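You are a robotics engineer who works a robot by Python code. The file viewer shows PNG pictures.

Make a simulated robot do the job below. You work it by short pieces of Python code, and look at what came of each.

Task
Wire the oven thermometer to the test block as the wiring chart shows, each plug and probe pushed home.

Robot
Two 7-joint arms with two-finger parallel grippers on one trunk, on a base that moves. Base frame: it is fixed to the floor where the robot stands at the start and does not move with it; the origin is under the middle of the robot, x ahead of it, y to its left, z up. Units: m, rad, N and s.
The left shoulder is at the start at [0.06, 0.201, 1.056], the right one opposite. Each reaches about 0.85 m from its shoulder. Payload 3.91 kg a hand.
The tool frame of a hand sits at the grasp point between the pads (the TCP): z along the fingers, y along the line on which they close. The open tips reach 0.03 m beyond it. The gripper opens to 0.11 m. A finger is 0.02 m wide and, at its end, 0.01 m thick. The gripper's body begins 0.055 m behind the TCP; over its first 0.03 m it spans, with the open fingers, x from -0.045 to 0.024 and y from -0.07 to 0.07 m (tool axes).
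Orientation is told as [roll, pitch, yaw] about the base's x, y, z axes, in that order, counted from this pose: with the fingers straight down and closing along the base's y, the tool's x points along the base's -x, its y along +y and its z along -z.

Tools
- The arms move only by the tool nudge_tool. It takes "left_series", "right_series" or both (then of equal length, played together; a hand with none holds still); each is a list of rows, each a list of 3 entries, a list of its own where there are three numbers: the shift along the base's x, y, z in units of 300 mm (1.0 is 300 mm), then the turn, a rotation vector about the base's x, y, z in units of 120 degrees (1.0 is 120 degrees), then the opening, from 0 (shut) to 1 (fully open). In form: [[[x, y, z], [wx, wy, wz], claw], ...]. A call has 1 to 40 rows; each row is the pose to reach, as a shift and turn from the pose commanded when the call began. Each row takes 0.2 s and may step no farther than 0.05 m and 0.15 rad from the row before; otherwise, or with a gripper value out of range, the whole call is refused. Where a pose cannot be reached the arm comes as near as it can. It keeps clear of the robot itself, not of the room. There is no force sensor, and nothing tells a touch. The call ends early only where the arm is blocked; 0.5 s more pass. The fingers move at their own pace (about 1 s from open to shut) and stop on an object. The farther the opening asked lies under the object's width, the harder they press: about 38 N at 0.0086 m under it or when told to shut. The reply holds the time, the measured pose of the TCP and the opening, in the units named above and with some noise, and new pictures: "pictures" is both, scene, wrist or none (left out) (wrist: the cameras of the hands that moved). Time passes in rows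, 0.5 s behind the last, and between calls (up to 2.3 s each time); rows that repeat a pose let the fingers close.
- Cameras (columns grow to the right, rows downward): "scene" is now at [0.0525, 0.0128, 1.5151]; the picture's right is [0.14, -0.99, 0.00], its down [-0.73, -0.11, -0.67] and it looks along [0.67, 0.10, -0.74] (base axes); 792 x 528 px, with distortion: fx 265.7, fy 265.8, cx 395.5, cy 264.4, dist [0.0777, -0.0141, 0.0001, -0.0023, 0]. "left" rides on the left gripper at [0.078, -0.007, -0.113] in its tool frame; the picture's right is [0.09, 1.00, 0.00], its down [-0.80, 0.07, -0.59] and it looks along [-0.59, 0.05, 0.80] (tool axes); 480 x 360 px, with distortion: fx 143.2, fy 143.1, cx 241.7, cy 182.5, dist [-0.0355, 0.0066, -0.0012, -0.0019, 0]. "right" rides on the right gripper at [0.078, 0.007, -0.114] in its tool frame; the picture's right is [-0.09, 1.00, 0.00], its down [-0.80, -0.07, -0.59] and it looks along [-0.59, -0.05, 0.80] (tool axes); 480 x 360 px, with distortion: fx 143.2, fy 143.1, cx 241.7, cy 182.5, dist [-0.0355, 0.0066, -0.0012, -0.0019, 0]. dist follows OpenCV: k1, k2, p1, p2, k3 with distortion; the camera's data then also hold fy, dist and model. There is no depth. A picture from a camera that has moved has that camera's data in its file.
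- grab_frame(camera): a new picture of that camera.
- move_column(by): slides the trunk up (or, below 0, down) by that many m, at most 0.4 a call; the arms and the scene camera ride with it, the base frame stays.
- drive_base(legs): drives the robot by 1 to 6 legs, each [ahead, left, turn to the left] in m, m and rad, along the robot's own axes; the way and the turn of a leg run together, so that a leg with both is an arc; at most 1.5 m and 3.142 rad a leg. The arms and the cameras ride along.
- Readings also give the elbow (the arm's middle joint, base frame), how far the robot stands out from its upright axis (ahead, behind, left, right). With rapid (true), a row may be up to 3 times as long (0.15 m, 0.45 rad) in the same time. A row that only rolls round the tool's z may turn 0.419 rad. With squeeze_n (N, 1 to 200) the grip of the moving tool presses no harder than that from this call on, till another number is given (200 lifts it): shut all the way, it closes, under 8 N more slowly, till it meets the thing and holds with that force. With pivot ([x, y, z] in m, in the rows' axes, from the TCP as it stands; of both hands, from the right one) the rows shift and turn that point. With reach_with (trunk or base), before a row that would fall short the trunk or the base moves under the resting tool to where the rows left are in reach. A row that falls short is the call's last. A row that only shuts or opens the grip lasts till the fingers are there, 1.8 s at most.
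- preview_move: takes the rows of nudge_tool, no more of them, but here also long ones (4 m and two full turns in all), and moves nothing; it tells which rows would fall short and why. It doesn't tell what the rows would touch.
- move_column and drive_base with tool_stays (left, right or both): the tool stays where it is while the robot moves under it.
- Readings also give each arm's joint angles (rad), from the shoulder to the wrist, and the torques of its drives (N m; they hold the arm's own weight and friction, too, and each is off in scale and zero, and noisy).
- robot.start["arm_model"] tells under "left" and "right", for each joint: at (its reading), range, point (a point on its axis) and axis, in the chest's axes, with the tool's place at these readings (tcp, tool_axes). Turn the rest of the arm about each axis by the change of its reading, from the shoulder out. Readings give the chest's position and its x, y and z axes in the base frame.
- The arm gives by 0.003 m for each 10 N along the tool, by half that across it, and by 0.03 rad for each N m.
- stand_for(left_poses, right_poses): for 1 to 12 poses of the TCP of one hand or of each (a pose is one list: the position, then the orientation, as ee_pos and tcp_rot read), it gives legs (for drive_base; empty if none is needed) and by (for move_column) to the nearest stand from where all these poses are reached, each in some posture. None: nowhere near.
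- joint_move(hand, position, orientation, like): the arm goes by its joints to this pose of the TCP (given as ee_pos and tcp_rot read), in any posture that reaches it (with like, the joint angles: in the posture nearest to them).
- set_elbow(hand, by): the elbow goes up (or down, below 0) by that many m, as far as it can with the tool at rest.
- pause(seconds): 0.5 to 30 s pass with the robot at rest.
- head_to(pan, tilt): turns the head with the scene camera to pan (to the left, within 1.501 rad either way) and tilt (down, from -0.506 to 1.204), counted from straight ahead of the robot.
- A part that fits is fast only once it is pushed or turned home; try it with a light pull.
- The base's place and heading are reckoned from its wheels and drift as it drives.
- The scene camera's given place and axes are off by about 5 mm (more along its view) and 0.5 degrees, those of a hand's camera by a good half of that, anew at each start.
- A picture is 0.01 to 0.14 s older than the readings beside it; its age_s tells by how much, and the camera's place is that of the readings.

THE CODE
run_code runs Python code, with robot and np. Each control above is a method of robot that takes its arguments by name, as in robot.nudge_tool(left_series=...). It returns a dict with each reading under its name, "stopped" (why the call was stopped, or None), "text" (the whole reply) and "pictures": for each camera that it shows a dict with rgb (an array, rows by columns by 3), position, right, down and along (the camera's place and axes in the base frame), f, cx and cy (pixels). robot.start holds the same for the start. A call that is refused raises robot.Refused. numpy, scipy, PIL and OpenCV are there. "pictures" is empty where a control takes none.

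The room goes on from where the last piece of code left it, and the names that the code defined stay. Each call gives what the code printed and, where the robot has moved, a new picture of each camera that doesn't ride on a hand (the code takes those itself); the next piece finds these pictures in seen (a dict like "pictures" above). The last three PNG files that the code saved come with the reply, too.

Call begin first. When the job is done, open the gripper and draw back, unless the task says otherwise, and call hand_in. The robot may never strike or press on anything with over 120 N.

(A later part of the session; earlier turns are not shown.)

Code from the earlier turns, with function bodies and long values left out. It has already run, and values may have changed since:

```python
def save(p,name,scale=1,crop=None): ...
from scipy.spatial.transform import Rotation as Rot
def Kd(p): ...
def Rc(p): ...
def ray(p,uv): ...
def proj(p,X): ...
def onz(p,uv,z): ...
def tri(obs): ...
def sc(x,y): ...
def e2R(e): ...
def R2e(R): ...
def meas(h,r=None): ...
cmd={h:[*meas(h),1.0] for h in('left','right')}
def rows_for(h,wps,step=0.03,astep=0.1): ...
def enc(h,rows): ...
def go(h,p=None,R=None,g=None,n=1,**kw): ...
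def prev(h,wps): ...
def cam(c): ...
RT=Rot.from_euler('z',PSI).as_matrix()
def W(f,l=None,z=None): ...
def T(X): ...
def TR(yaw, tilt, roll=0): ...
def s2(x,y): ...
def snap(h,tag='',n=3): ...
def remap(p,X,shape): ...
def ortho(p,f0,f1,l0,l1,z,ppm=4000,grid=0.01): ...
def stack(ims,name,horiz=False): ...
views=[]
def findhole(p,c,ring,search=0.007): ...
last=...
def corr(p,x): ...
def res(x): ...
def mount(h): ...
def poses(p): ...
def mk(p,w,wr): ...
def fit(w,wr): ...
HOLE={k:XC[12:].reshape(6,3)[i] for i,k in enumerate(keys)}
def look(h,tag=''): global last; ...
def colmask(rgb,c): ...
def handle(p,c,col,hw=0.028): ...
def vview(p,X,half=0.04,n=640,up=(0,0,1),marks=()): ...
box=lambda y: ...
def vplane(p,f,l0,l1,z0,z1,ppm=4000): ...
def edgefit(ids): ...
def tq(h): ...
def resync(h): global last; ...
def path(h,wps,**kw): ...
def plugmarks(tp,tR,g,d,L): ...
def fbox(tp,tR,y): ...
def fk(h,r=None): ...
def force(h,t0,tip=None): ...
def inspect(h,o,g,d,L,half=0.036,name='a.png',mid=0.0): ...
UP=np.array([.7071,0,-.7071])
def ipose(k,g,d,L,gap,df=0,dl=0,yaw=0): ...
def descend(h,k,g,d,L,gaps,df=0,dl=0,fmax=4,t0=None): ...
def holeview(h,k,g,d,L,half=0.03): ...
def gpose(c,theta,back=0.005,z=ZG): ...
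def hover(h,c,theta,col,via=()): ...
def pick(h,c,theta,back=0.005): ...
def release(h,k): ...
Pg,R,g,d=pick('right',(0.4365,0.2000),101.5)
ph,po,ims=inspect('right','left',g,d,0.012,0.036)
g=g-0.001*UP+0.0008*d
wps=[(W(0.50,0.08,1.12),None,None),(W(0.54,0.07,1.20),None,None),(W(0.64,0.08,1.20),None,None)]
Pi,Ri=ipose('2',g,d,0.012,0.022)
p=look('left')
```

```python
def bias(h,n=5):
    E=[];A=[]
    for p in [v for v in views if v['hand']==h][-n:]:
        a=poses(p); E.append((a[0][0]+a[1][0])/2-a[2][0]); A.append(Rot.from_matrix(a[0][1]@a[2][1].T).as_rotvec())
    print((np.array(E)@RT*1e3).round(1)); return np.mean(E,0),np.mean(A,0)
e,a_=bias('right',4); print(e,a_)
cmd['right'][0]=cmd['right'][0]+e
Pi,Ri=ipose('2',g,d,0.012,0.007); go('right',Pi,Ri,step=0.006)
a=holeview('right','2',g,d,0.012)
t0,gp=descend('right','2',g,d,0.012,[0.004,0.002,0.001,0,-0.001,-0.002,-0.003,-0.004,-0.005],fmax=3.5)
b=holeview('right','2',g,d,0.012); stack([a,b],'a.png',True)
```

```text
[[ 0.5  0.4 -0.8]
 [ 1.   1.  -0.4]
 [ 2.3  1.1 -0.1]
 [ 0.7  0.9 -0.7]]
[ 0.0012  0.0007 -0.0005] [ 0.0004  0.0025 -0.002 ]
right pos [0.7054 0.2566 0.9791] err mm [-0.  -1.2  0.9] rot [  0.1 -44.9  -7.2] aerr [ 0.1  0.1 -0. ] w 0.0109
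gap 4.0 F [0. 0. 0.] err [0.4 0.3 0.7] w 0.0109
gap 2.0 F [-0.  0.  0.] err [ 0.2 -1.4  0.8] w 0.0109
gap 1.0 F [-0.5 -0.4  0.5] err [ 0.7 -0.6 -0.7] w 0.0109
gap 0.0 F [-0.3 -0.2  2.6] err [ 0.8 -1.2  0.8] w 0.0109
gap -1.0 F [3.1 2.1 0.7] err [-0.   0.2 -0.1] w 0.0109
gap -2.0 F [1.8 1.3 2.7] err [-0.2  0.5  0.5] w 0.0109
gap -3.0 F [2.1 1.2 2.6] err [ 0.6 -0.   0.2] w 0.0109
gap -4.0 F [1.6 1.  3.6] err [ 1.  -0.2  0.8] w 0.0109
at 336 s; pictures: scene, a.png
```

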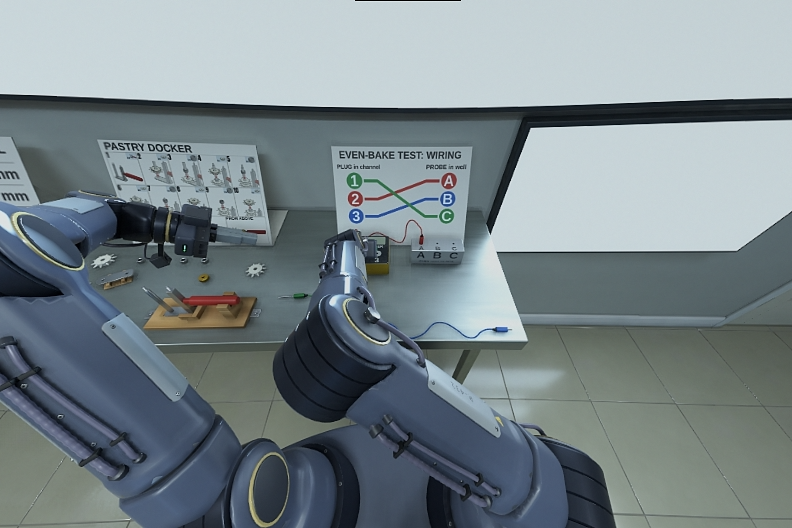

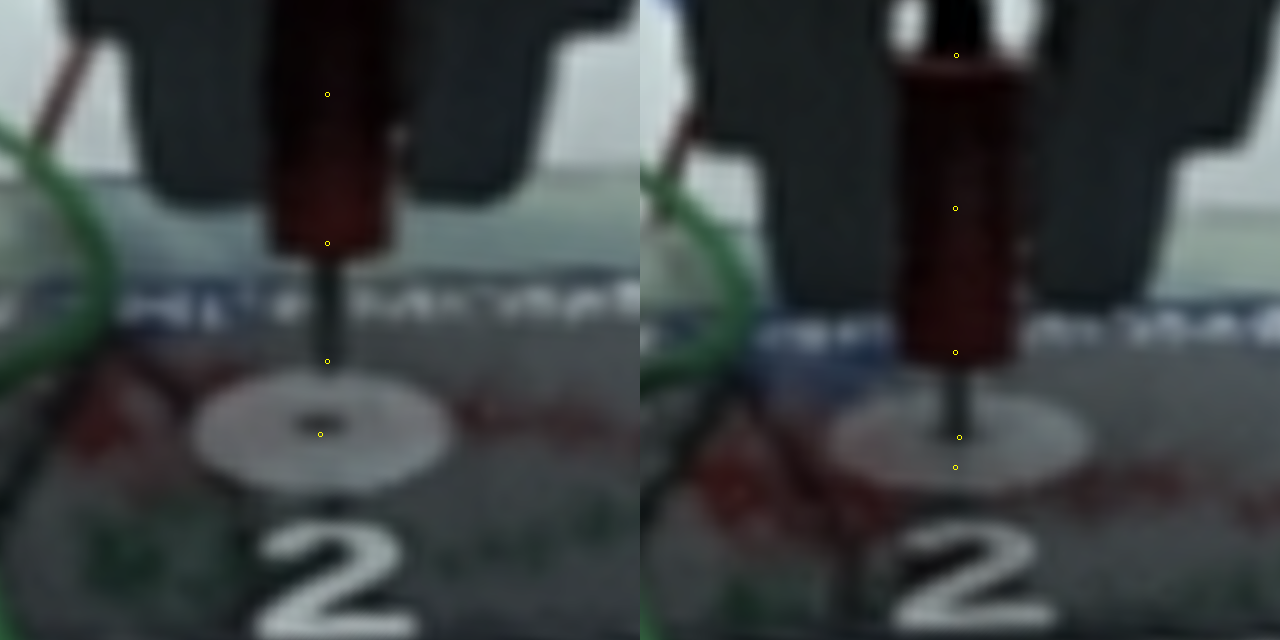

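```python
t0,gp=descend('right','2',g,d,0.012,-np.arange(5,22)*1e-3,df=0.0005,dl=0.0003,fmax=16,t0=t0)
b=holeview('right','2',g,d,0.012); b.save('a.png')
```

```text
gap -5.0 F [0.2 1.9 2.3] err [ 1.   0.5 -0.7] w 0.0109
gap -6.0 F [2.3 0.8 2.8] err [ 0.2  0.3 -0.2] w 0.0109
gap -7.0 F [1.1 1.6 2.9] err [0.2 0.2 0.3] w 0.0109
gap -8.0 F [1.6 0.8 3.6] err [ 0.7  0.3 -0. ] w 0.0109
gap -9.0 F [2.2 0.6 4.8] err [0.4 0.1 0.5] w 0.0109
gap -10.0 F [1.1 0.3 5.3] err [ 0.  -0.   2.5] w 0.0109
gap -11.0 F [-0.3  0.1  7.4] err [ 1.  -0.5  2.6] w 0.0109
gap -12.0 F [0.2 0.6 6. ] err [ 0.6 -0.7  1.9] w 0.0109
gap -13.0 F [-1.   0.   6.8] err [ 0.6 -0.7  2.8] w 0.0109
gap -14.0 F [-0.7  0.3  6.5] err [-0.   0.4  2. ] w 0.0109
gap -15.0 F [-0.   0.2  7.1] err [ 0.6 -0.2  3.3] w 0.0109
gap -16.0 F [-0.8 -0.4  8.2] err [ 0.6 -0.2  4.3] w 0.0109
gap -17.0 F [-1.2 -0.9 10.2] err [ 0.5 -0.3  5.2] w 0.0109
gap -18.0 F [-1.9 -1.4 12.5] err [ 0.5 -0.3  6.2] w 0.0109
gap -19.0 F [-2.3 -2.  14.7] err [ 0.4 -0.2  7.2] w 0.0109
gap -20.0 F [-2.3 -2.7 16.4] err [ 0.4 -0.2  8.1] w 0.0109
at 342 s; pictures: scene, a.png
```

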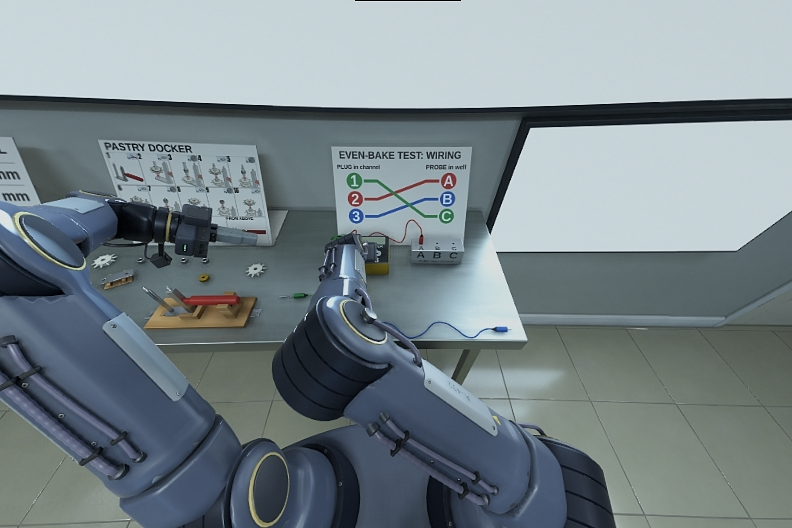

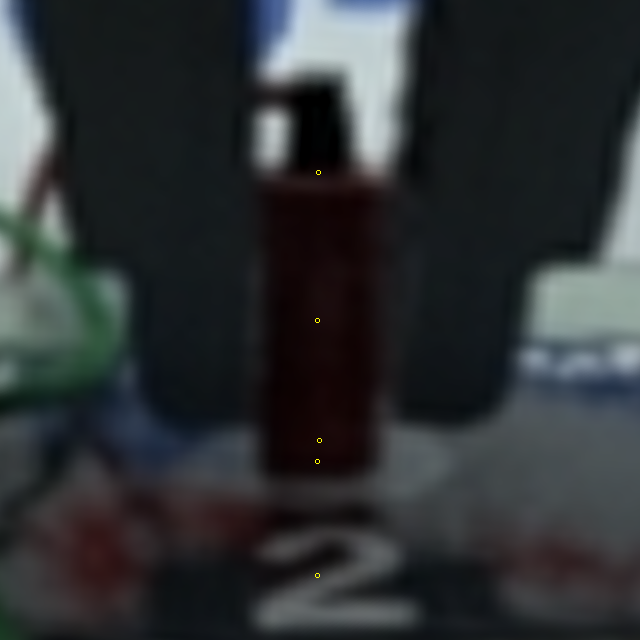

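```python
descend('right','2',g,d,0.012,-np.array([16,13,12.2])*1e-3,df=0.0005,dl=0.0003,fmax=30,t0=t0)
release('right','2')
R_=cmd['right'][1]
path('right',[(cmd['right'][0]-R_[:,2]*0.08,None,None),(W(0.44,-0.15,1.13),TR(5,20),None),(W(0.36,-0.46,1.14),TR(10,20),None)],step=0.025)
print(last['right_joint angles'])
S=cam('scene'); save(S,'s.png',4,(270,200,540,360))
```

```text
gap -16.0 F [-1.1 -0.8 10.3] err [ 0.5 -0.2  4.2] w 0.0109
gap -13.0 F [1.  1.1 3.8] err [ 0.6 -0.1  1.3] w 0.0109
gap -12.2 F [1.7 0.8 1.4] err [ 0.7 -0.1  0.6] w 0.0109
right pos [0.7057 0.2565 0.9575] err mm [-0.3 -1.5 -1.5] rot [ -0.1 -45.   -7.2] aerr [-0.  -0.  -0.2] w 0.0222
right pos [0.6839 0.2595 0.9786] err mm [-1.  -1.1 -1.6] rot [ -0.1 -45.   -7.2] aerr [-0.  -0.  -0.2] w 0.0222
right pos [ 0.4117 -0.2706  1.1383] err mm [-0.6  0.4 -1.7] rot [  0.2 -19.9   2.8] aerr [ 0.2  0.1 -0. ] w 0.0222
[-1.452, 0.176, -2.224, 1.604, 0.187, 1.206, -1.009]
at 353 s; pictures: scene, a.png, b.png, s.png
```

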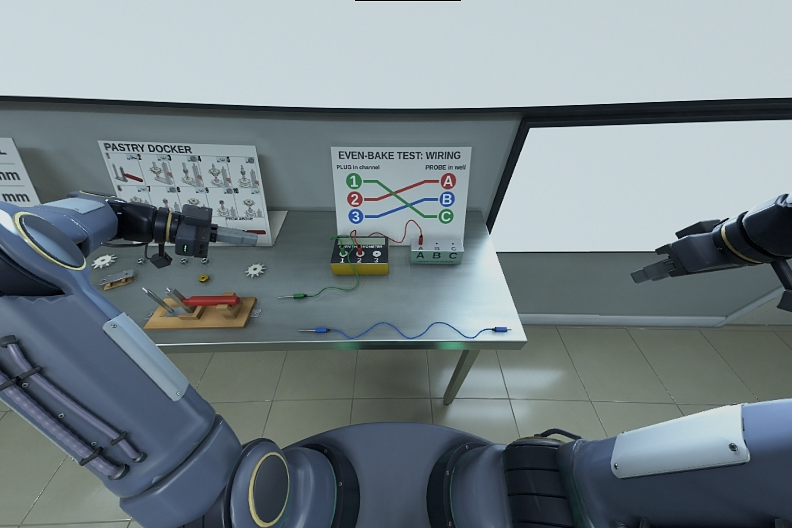

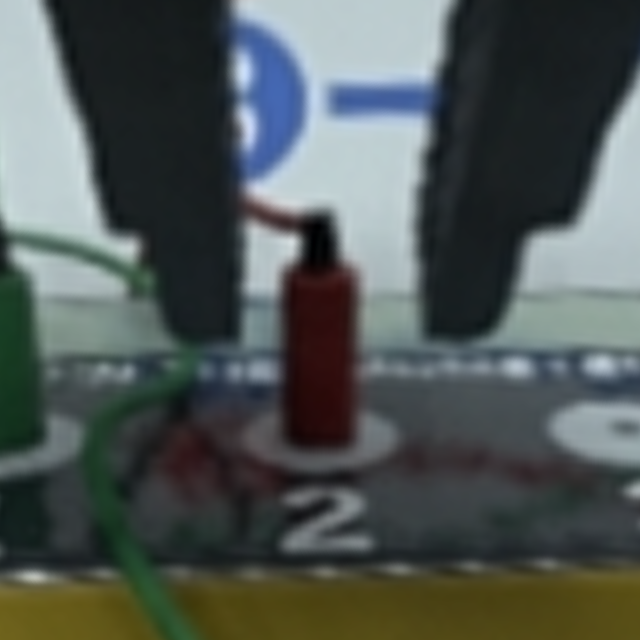

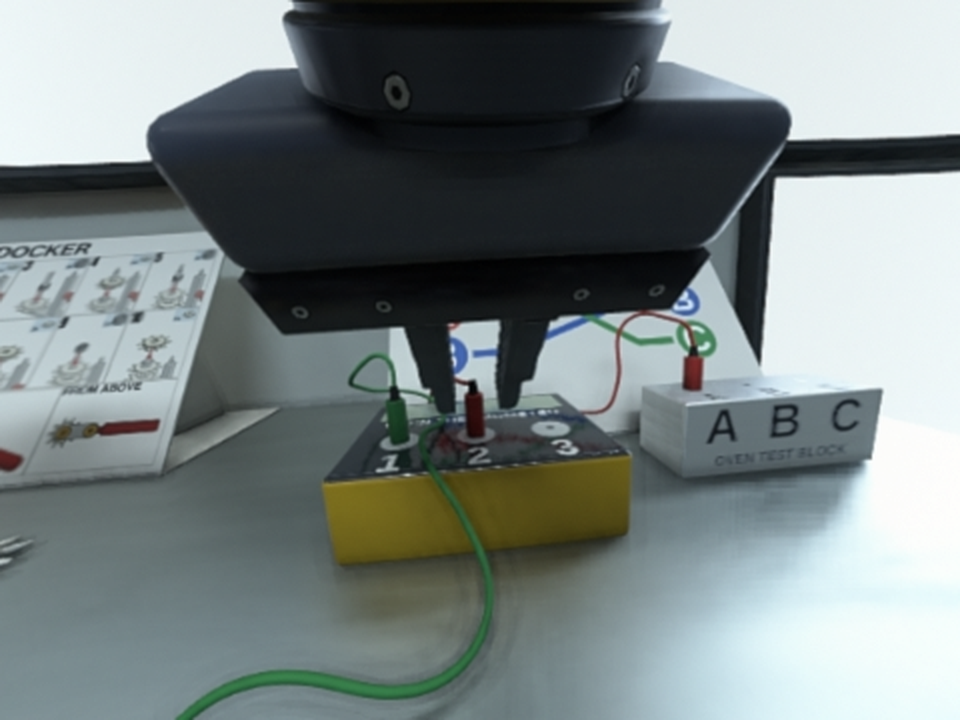

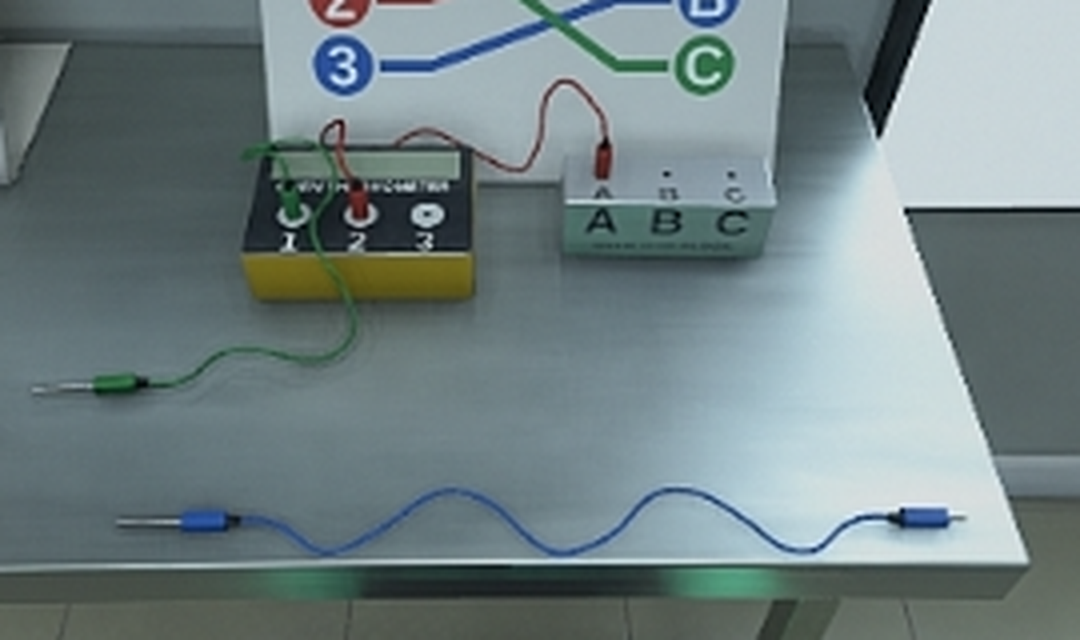

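```python
hd=hover('left',(0.384,-0.283),-90,'b',[(W(0.42,0.30,1.13),TR(-10,20),0.26),(W(0.42,0.10,1.12),TR(40,-5),0.26),(W(0.40,-0.12,1.08),TR(80,-35),0.26)])
```

```text
every row is in reach
left pos [ 0.4606 -0.0789  0.9436] err mm [0.2 0.4 0.2] rot [ 0.4 45.1 83. ] aerr [-0.1  0.3 -0.2] w 0.029
elbow [0.2755 0.0982 1.2908] [-0.688, 0.977, 0.11, 1.593, 0.714, 0.358, 1.66]
(array([ 0.3852, -0.2765,  0.8773]), np.float64(88.6298946845688), array([0.029 , 0.0121]))
at 363 s; pictures: scene, a.png
```

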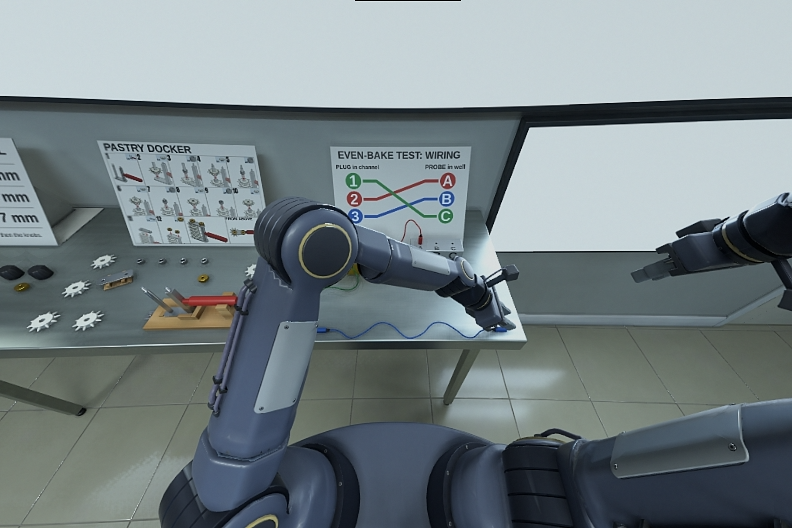

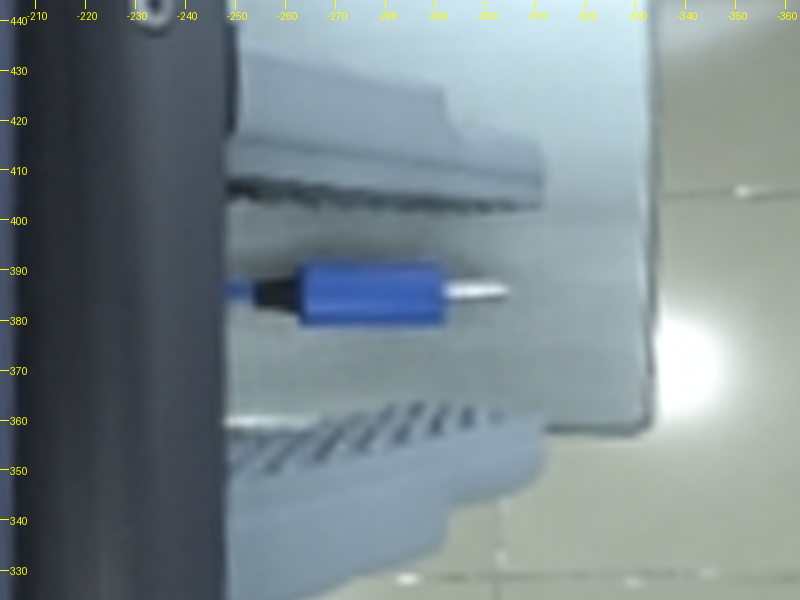

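```python
Pg,R,g,d=pick('left',(0.3852,-0.2770),-90)
go('left',Pg+[0,0,0.03],step=0.012)
path('left',[(W(0.45,-0.21,0.98),TR(90,-40),None),(W(0.49,-0.15,1.02),TR(45,0),None),(W(0.51,-0.10,1.04),TR(0,45),None)],step=0.02,astep=0.08)
wps=[(W(0.45,-0.35,1.09),TR(60,50),0.0),(W(0.505,-0.19,1.062),TR(83,64),0.0)]
r=prev('right',wps)
if 'every row' in r['text']:
    path('right',wps); print(last['right_elbow'])
    ph,po,ims=inspect('left','right',g,d,0.012,0.036,name='c.png')
    save(po['rgb'][::-1,::-1],'b.png',2)
```

```text
0.9004 0.9014 [ 0.1 -0.4 -0.3]
0.8997 0.899 [ 0.1 -0.7 -0.7]
0.899 0.899 [ 0.4 -1.1 -1.4]
0.8983 0.8986 [ 0.3 -1.3 -1. ]
0.8976 0.8985 [-0.4  3.4  2.7]
left pos [ 0.4611 -0.0736  0.8988] err mm [-1.2 -0.1 -0. ] rot [ 0.3 45.  83. ] aerr [-0.   0.2 -0.1] w 0.029
left pos [ 0.4611 -0.0735  0.8989] err mm [-1.2  0.   0.1] rot [ 0.4 44.9 83. ] aerr [ 0.1  0.3 -0.2] w 0.011
left pos [ 0.4618 -0.0743  0.9298] err mm [-0.5 -0.8  1. ] rot [ 0.4 44.9 83. ] aerr [ 0.1  0.3 -0.2] w 0.011
left pos [0.6054 0.0678 1.0411] err mm [-0.3  0.1  1.1] rot [  0.1 -44.7  -7.2] aerr [0.1 0.2 0. ] w 0.011
every row is in reach
right pos [ 0.5894 -0.0209  1.0621] err mm [-0.2  0.1  0.1] rot [  0.7 -63.8  75.3] aerr [-0.1  0.3  0.1] w 0.0
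[0.2445, -0.2626, 1.2116]
at 383 s; pictures: scene, a.png, c.png, b.png
```

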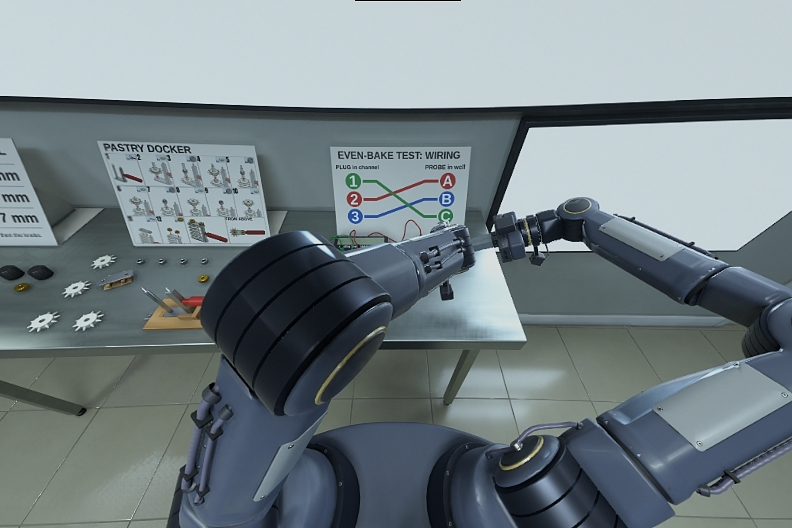

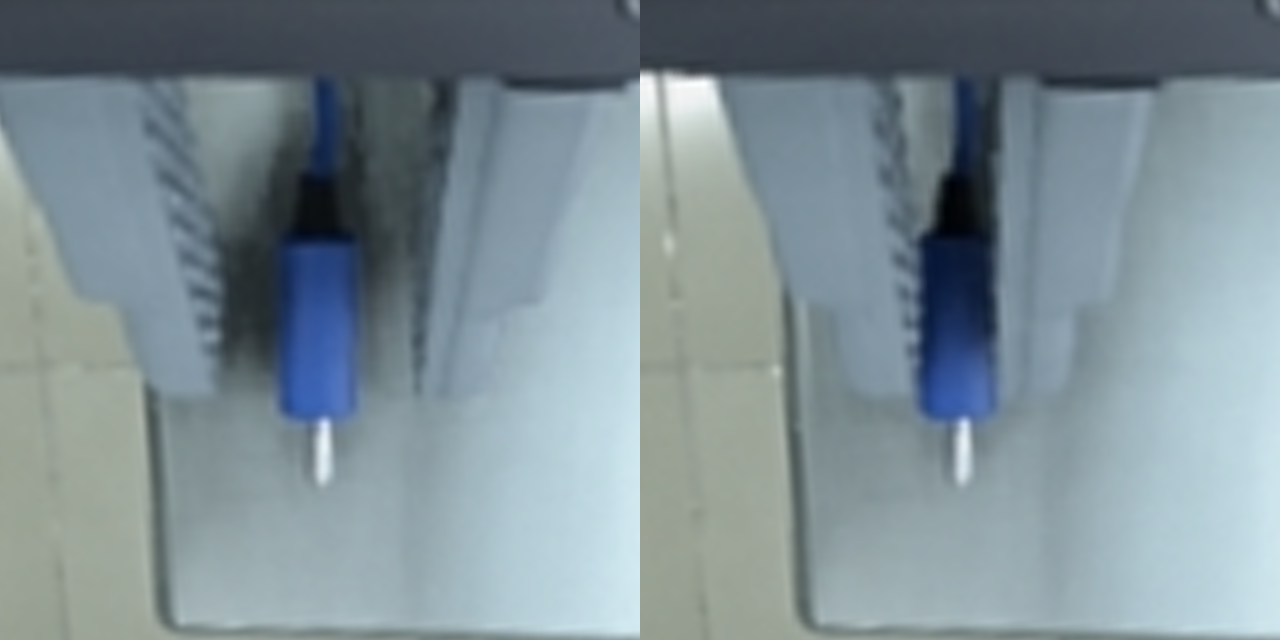

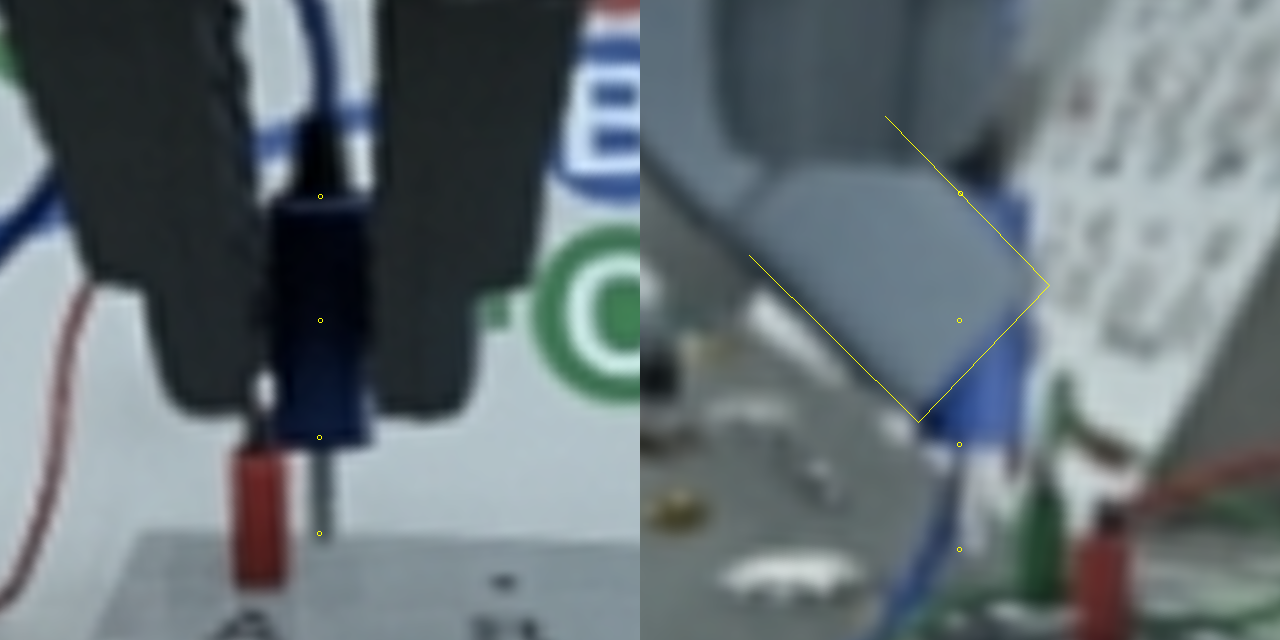

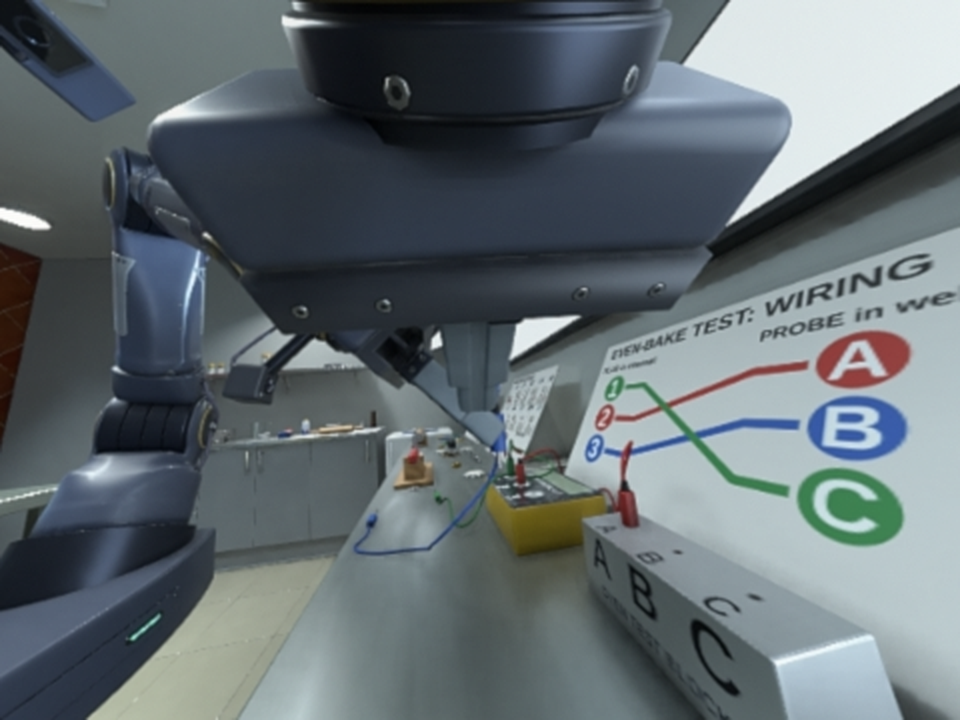

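```python
g=g-0.0017*UP
go('right',W(0.47,-0.27,1.08),TR(65,55))
Pi,Ri=ipose('3',g,d,0.012,0.02)
path('left',[(W(0.52,0.035,1.02),Ri,None),(Pi+[0,0,0.015],None,None),(Pi,None,None)],step=0.015)
wps=[(W(0.51,-0.12,1.07),TR(65,55),0.0)]
r=prev('right',wps)
if 'every row' in r['text']: path('right',wps)
p=look('left'); save(p['rgb'][::-1,::-1],'b.png',2)
M=plugmarks(p['tp'],p['tR'],g,d,0.012)
po=look('right'); vview(po,W(0.60,0.05,0.95),0.07,800,marks=M+[W(HOLE['3'])]).save('c.png')
```

```text
right pos [ 0.5446 -0.095   1.0788] err mm [-0.4  1.1 -1.2] rot [  0.3 -55.1  57.5] aerr [ 0.2  0.1 -0.1] w 0.0
left pos [0.6985 0.208  0.991 ] err mm [-0.1 -0.1  0.5] rot [  0.2 -45.   -7. ] aerr [ 0.2 -0.1  0.2] w 0.011
every row is in reach
right pos [0.6031 0.0483 1.0701] err mm [-0.1  0.5  0.1] rot [  0.3 -54.9  57.5] aerr [ 0.1  0.2 -0.1] w 0.0
at 391 s; pictures: scene, b.png, c.png
```

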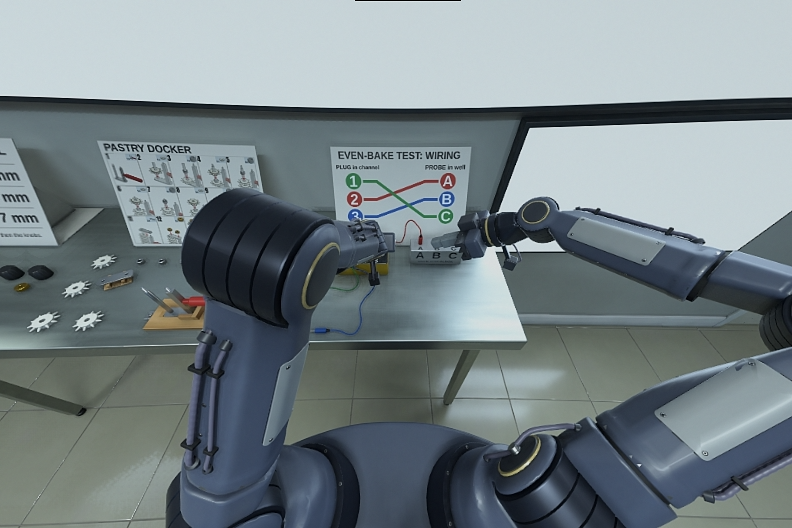

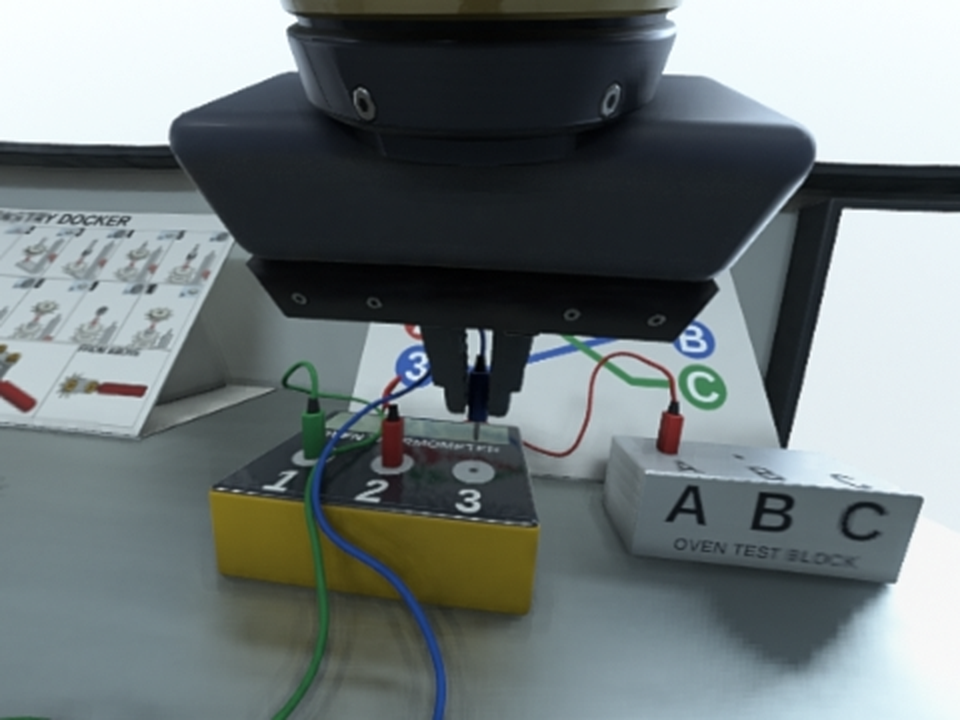

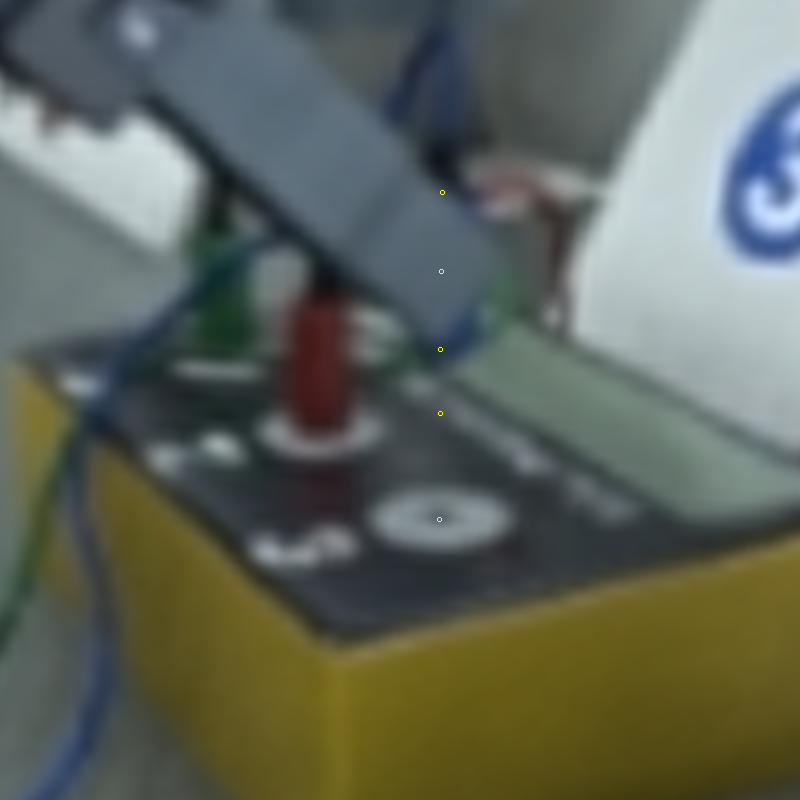

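```python
Pi,Ri=ipose('3',g,d,0.012,0.007); go('left',Pi,Ri,step=0.006)
a=holeview('left','3',g,d,0.012)
t0,gp=descend('left','3',g,d,0.012,[0.004,0.002,0.001,0,-0.001,-0.002,-0.003,-0.004,-0.005],fmax=4)
b=holeview('left','3',g,d,0.012); stack([a,b],'a.png',True)
```

```text
left pos [0.698  0.2084 0.9794] err mm [-0.6  0.3  1.9] rot [  0.1 -45.   -7. ] aerr [ 0.1 -0.   0.1] w 0.011
gap 4.0 F [0. 0. 0.] err [-0.9 -0.   0.2] w 0.011
gap 2.0 F [ 1. -0. -1.] err [-0.3  0.3  1.2] w 0.011
gap 1.0 F [ 0.8  0.  -0.4] err [0.4 0.1 0. ] w 0.011
gap 0.0 F [-0.  -0.2 -0.4] err [ 0.7 -0.5  0.7] w 0.011
gap -1.0 F [1.5 0.4 0.7] err [0.  0.1 0.9] w 0.011
gap -2.0 F [ 3.1  0.3 -0.5] err [0.3 1.2 0.2] w 0.011
gap -3.0 F [3.  0.3 0.9] err [0.2 1.3 1.1] w 0.011
gap -4.0 F [ 1.5 -0.2  0.8] err [-0.   0.5  0.9] w 0.011
gap -5.0 F [1.2 1.1 0.4] err [-0.2 -0.2  0.8] w 0.011
at 397 s; pictures: scene, a.png
```

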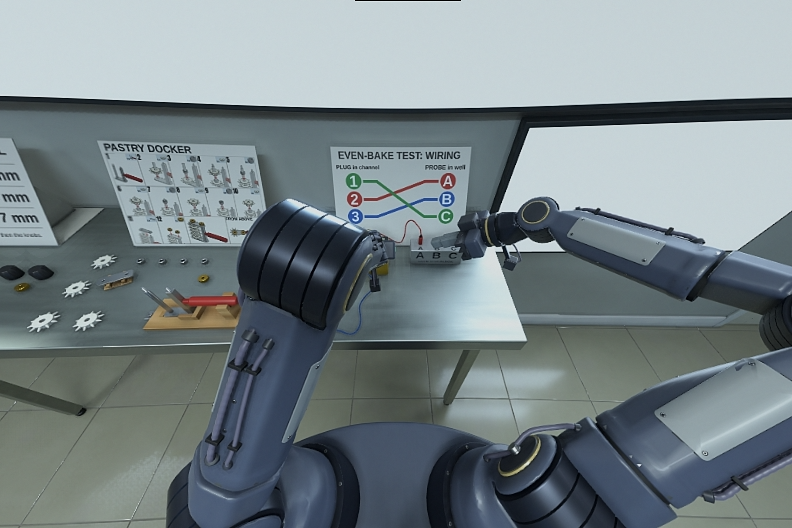

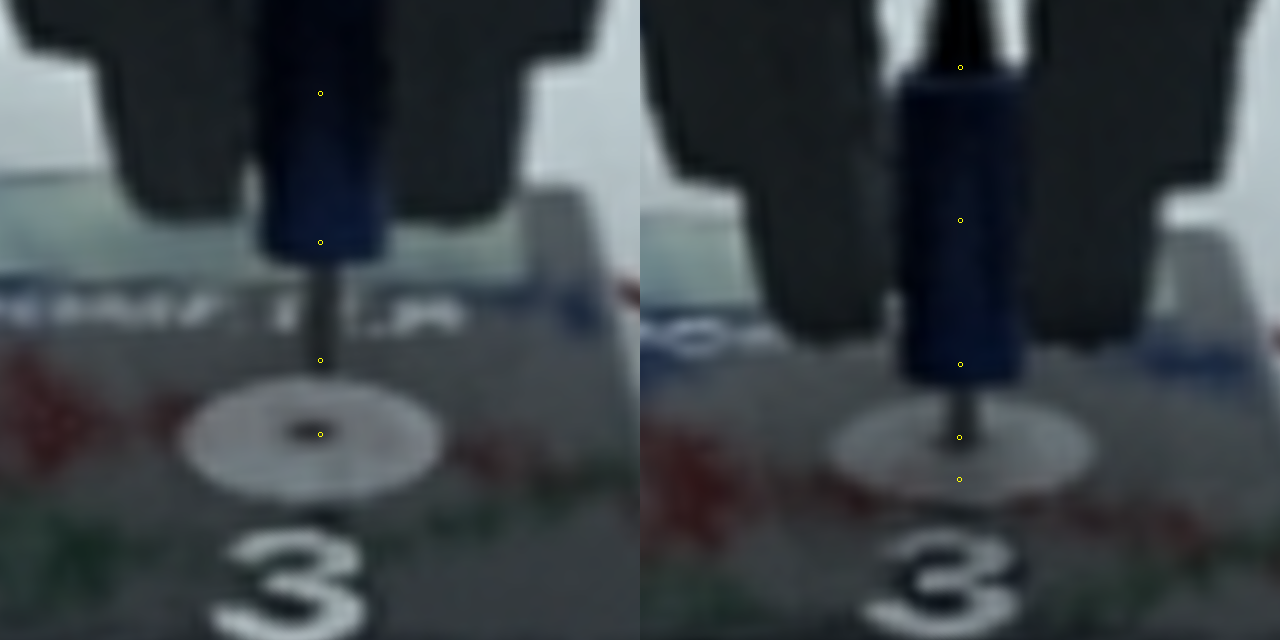

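```python
t0,gp=descend('left','3',g,d,0.012,-np.arange(6,23)*1e-3,df=0.0005,dl=0.0002,fmax=15,t0=t0)
b=holeview('left','3',g,d,0.012); po=look('right'); stack([b,vview(po,W(HOLE['3'])+[0,0,0.012],0.04)],'a.png',True)
```

```text
gap -6.0 F [0.7 0.6 0.9] err [ 0.  -0.8  0.5] w 0.011
gap -7.0 F [1.4 0.5 0.3] err [ 0.  -0.8  1.4] w 0.011
gap -8.0 F [0.5 1.6 1.7] err [0.9 1.1 1.2] w 0.011
gap -9.0 F [-0.8  0.4  3.5] err [0.9 1.2 2.1] w 0.011
gap -10.0 F [0.2 1.2 4. ] err [-0.2 -0.1  2.8] w 0.011
gap -11.0 F [-0.3  0.2  5.6] err [-0.2  0.   3.5] w 0.011
gap -12.0 F [-0.1  1.2  6.2] err [-0.5  0.2  2.1] w 0.011
gap -13.0 F [ 0.5 -0.1  4.7] err [-0.3  0.4  3.3] w 0.011
gap -14.0 F [0.5 0.7 4.6] err [0.5 0.7 2.8] w 0.011
gap -15.0 F [-0.   0.2  4.7] err [-0.6  0.9  2.5] w 0.011
gap -16.0 F [0.1 1.5 6. ] err [-0.6  0.8  3.1] w 0.011
gap -17.0 F [-0.4  2.   8.2] err [-0.7  0.7  4.1] w 0.011
gap -18.0 F [-0.1  2.2 10.1] err [-0.7  0.7  5. ] w 0.011
gap -19.0 F [-0.6  2.4 12.3] err [-0.8  0.7  6. ] w 0.011
gap -20.0 F [-1.6  0.8 14.8] err [-1.3 -0.7  7.5] w 0.011
gap -21.0 F [-2.6  2.3 17.6] err [-1.3 -0.8  8.5] w 0.011
at 404 s; pictures: scene, a.png
```

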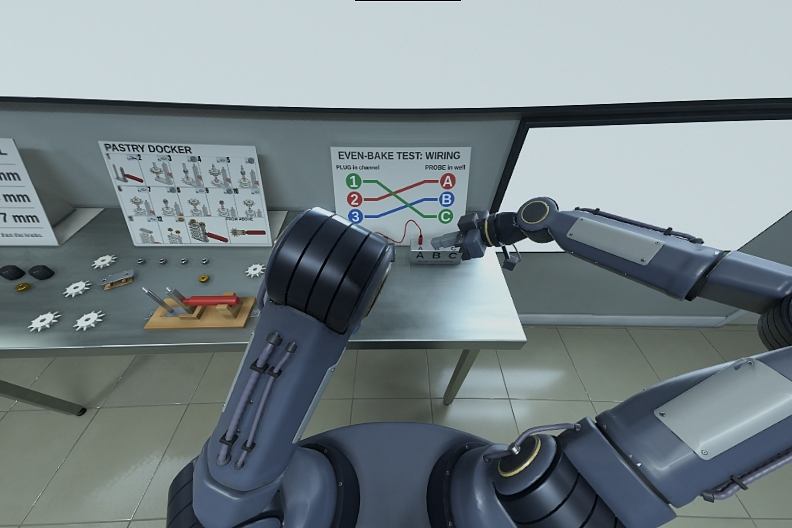

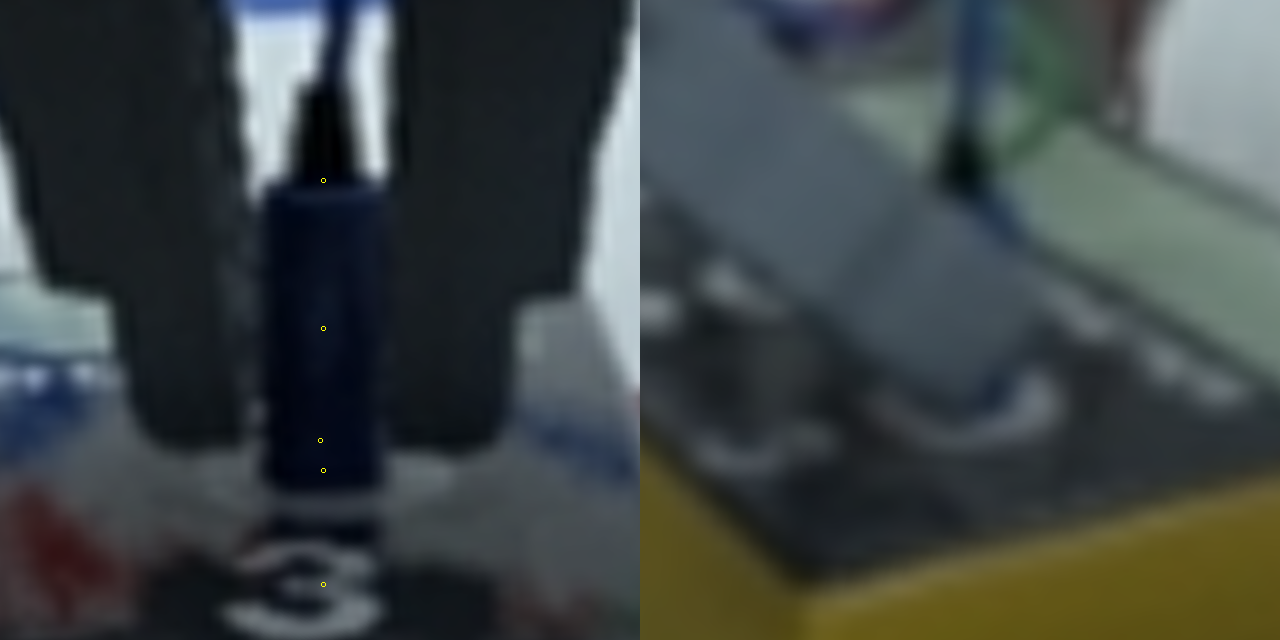

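```python
descend('left','3',g,d,0.012,-np.array([17,14,13.2])*1e-3,df=0.0003,dl=0.0002,fmax=30,t0=t0)
release('left','3')
R_=cmd['left'][1]
go('right',W(0.42,-0.32,1.12),TR(20,25))
path('left',[(cmd['left'][0]-R_[:,2]*0.08,None,None),(W(0.45,0.12,1.13),TR(0,25),None)],step=0.02)
p=look('left'); save(p['rgb'][::-1,::-1],'b.png',2)
go('left',W(0.36,0.52,1.14),TR(-10,20))
S=cam('scene'); save(S,'s.png',4,(270,200,540,360))
```

```text
gap -17.0 F [0.3 1.4 6.6] err [-0.9 -0.8  4.6] w 0.011
gap -14.0 F [ 0.7 -0.2  2.7] err [-0.8 -0.8  1.7] w 0.011
gap -13.2 F [ 1.4 -0.5  0.1] err [-0.7 -0.8  0.9] w 0.011
left pos [0.6981 0.2078 0.9576] err mm [-0.8 -0.5  0.3] rot [  0.2 -45.1  -7.2] aerr [ 0.1 -0.2  0.1] w 0.022
left pos [0.6776 0.211  0.9801] err mm [-0.2  0.1  1.6] rot [  0.2 -45.1  -7.1] aerr [ 0.1 -0.2  0.1] w 0.022
right pos [ 0.4894 -0.1403  1.1205] err mm [ 0.2 -0.8  0.5] rot [  0.3 -25.   12.7] aerr [ 0.3  0.  -0.1] w 0.0
left pos [0.5731 0.2947 1.1311] err mm [-0.3  1.3  1.1] rot [ -0.1 -24.7  -6.9] aerr [-0.1  0.3  0.1] w 0.022
left pos [0.5341 0.7018 1.1396] err mm [ 0.5  0.3 -0.4] rot [  0.2 -20.1 -17.3] aerr [ 0.1 -0.1 -0.1] w 0.022
at 418 s; pictures: scene, a.png, b.png, s.png
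```

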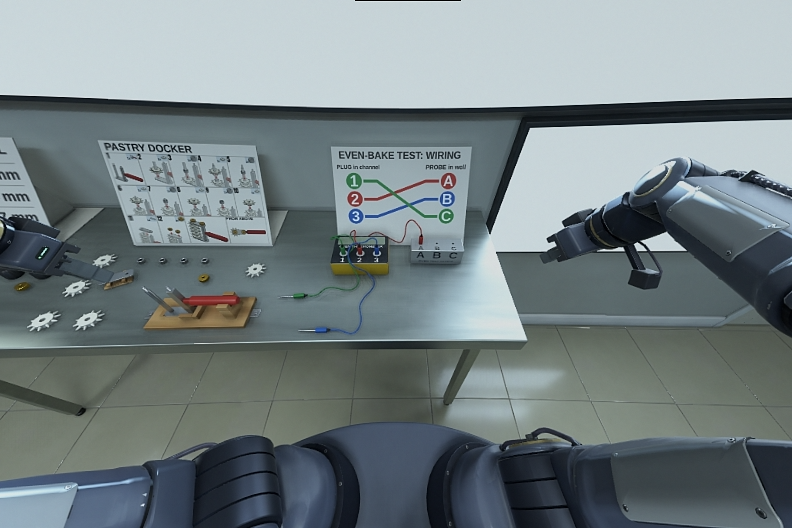

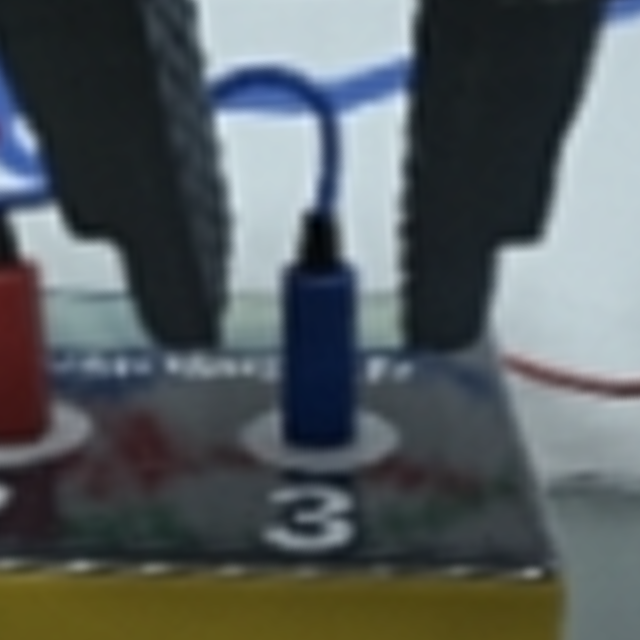

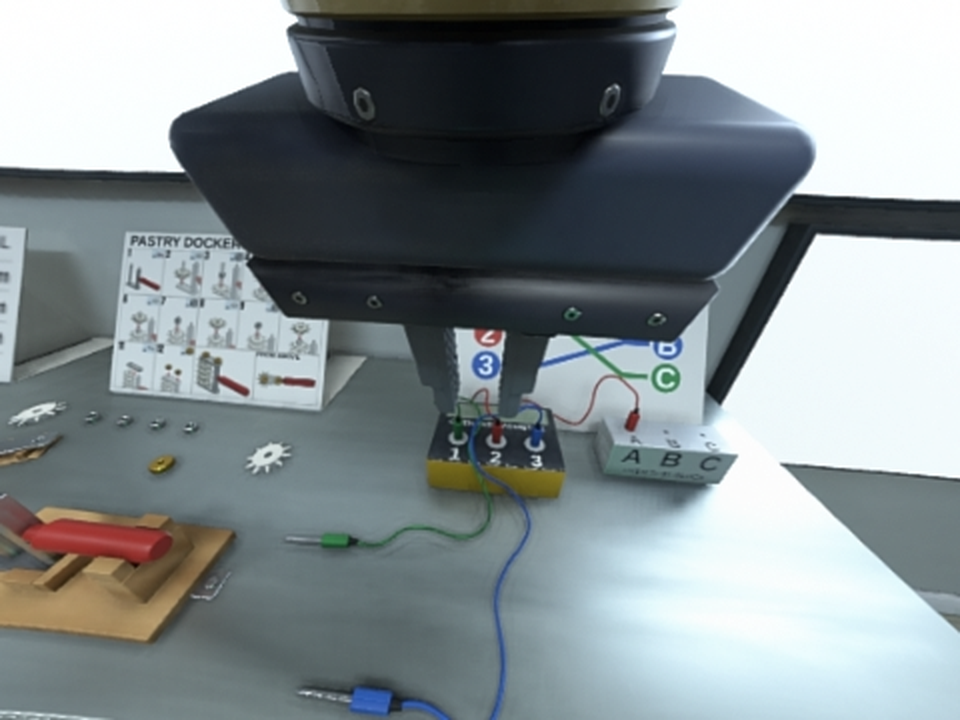

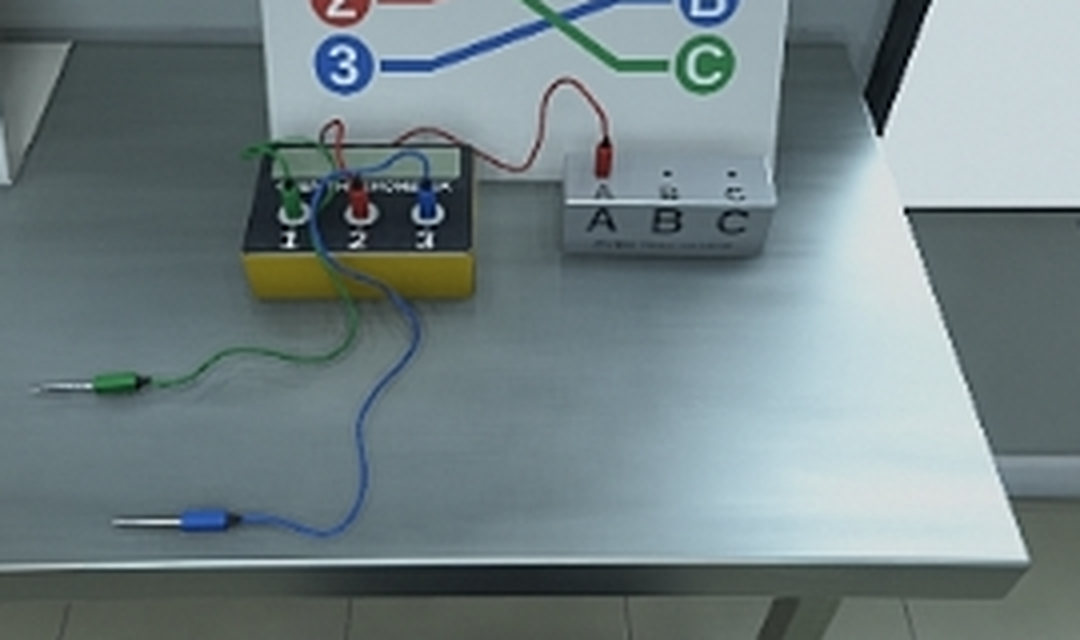

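```python
hd=hover('right',(0.383,0.186),90,'b',[(W(0.40,-0.15,1.12),TR(-20,5),0.26),(W(0.39,0.03,1.09),TR(-65,-25),0.26)])
```

```text
every row is in reach
right pos [0.5117 0.3491 0.9429] err mm [-1.   0.9 -0.5] rot [ -0.3  45.1 -97.5] aerr [ 0.1  0.2 -0.1] w 0.0289
elbow [0.1282 0.0474 1.2663] [-1.354, 1.215, -1.091, 1.841, 1.752, 1.22, 1.052]
(array([0.3831, 0.1847, 0.8773]), np.float64(91.90655092277993), array([0.0287, 0.012 ]))
at 425 s; pictures: scene, a.png
```

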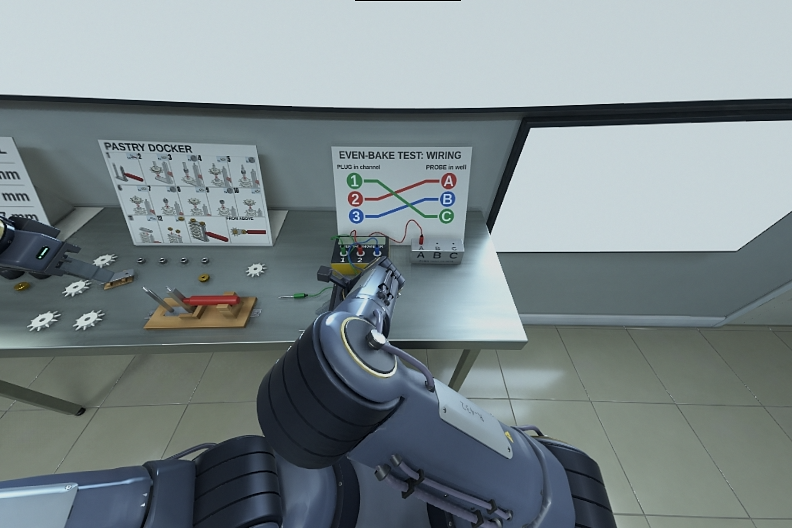

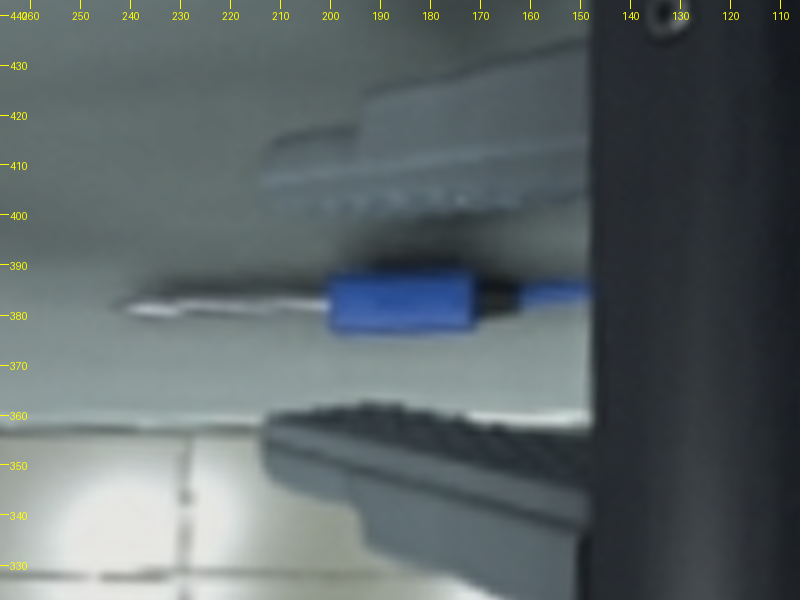

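```python
Pg,R,g,d=pick('right',(0.3828,0.1855),91)
go('right',Pg+[0,0,0.03],step=0.012)
path('right',[(W(0.42,0.15,1.0),TR(-85,-40),None),(W(0.45,0.13,1.05),TR(-40,0),None),(W(0.49,0.12,1.08),TR(0,45),None)],step=0.02,astep=0.08)
wps=[(W(0.44,0.38,1.11),TR(-60,50),0.0),(W(0.485,0.215,1.095),TR(-83,66),0.0)]
r=prev('left',wps)
if 'every row' in r['text']:
    path('left',wps); print(last['left_elbow'])
    ph,po,ims=inspect('right','left',g,d,0.043,0.048,name='c.png',mid=0.02)
    save(po['rgb'][::-1,::-1],'b.png',2)
```

```text
0.9004 0.9004 [0. 0. 0.]
0.8997 0.9002 [ 0.3  0.6 -0.6]
0.899 0.9001 [ 0.3  0.5 -0.4]
0.8983 0.8989 [-0.2  0.  -0. ]
0.8976 0.8986 [0.5 0.6 1.7]
0.8969 0.8986 [ 0.6 -0.4  5.6]
right pos [0.5126 0.348  0.8986] err mm [-0.2  0.3 -0.4] rot [ -0.3  45.1 -96.4] aerr [ 0.1  0.2 -0.1] w 0.029
right pos [0.5123 0.3485 0.8993] err mm [-0.5  0.8  0.3] rot [  0.3  44.8 -96. ] aerr [-0.2 -0.2 -0.1] w 0.0111
right pos [0.5144 0.348  0.9286] err mm [ 1.6  0.3 -0.4] rot [  0.3  44.8 -96. ] aerr [-0.2 -0.2 -0.1] w 0.0111
right pos [0.6134 0.2893 1.08  ] err mm [0.3 0.8 0. ] rot [  0.3 -44.7  -7.5] aerr [ 0.3  0.2 -0.2] w 0.0111
every row is in reach
left pos [0.6187 0.384  1.0957] err mm [-1.2  0.6  0.7] rot [ -0.3 -65.9 -89.8] aerr [0.1 0.1 0. ] w 0.0
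[0.3416, 0.7112, 1.1383]
at 445 s; pictures: scene, a.png, c.png, b.png
```

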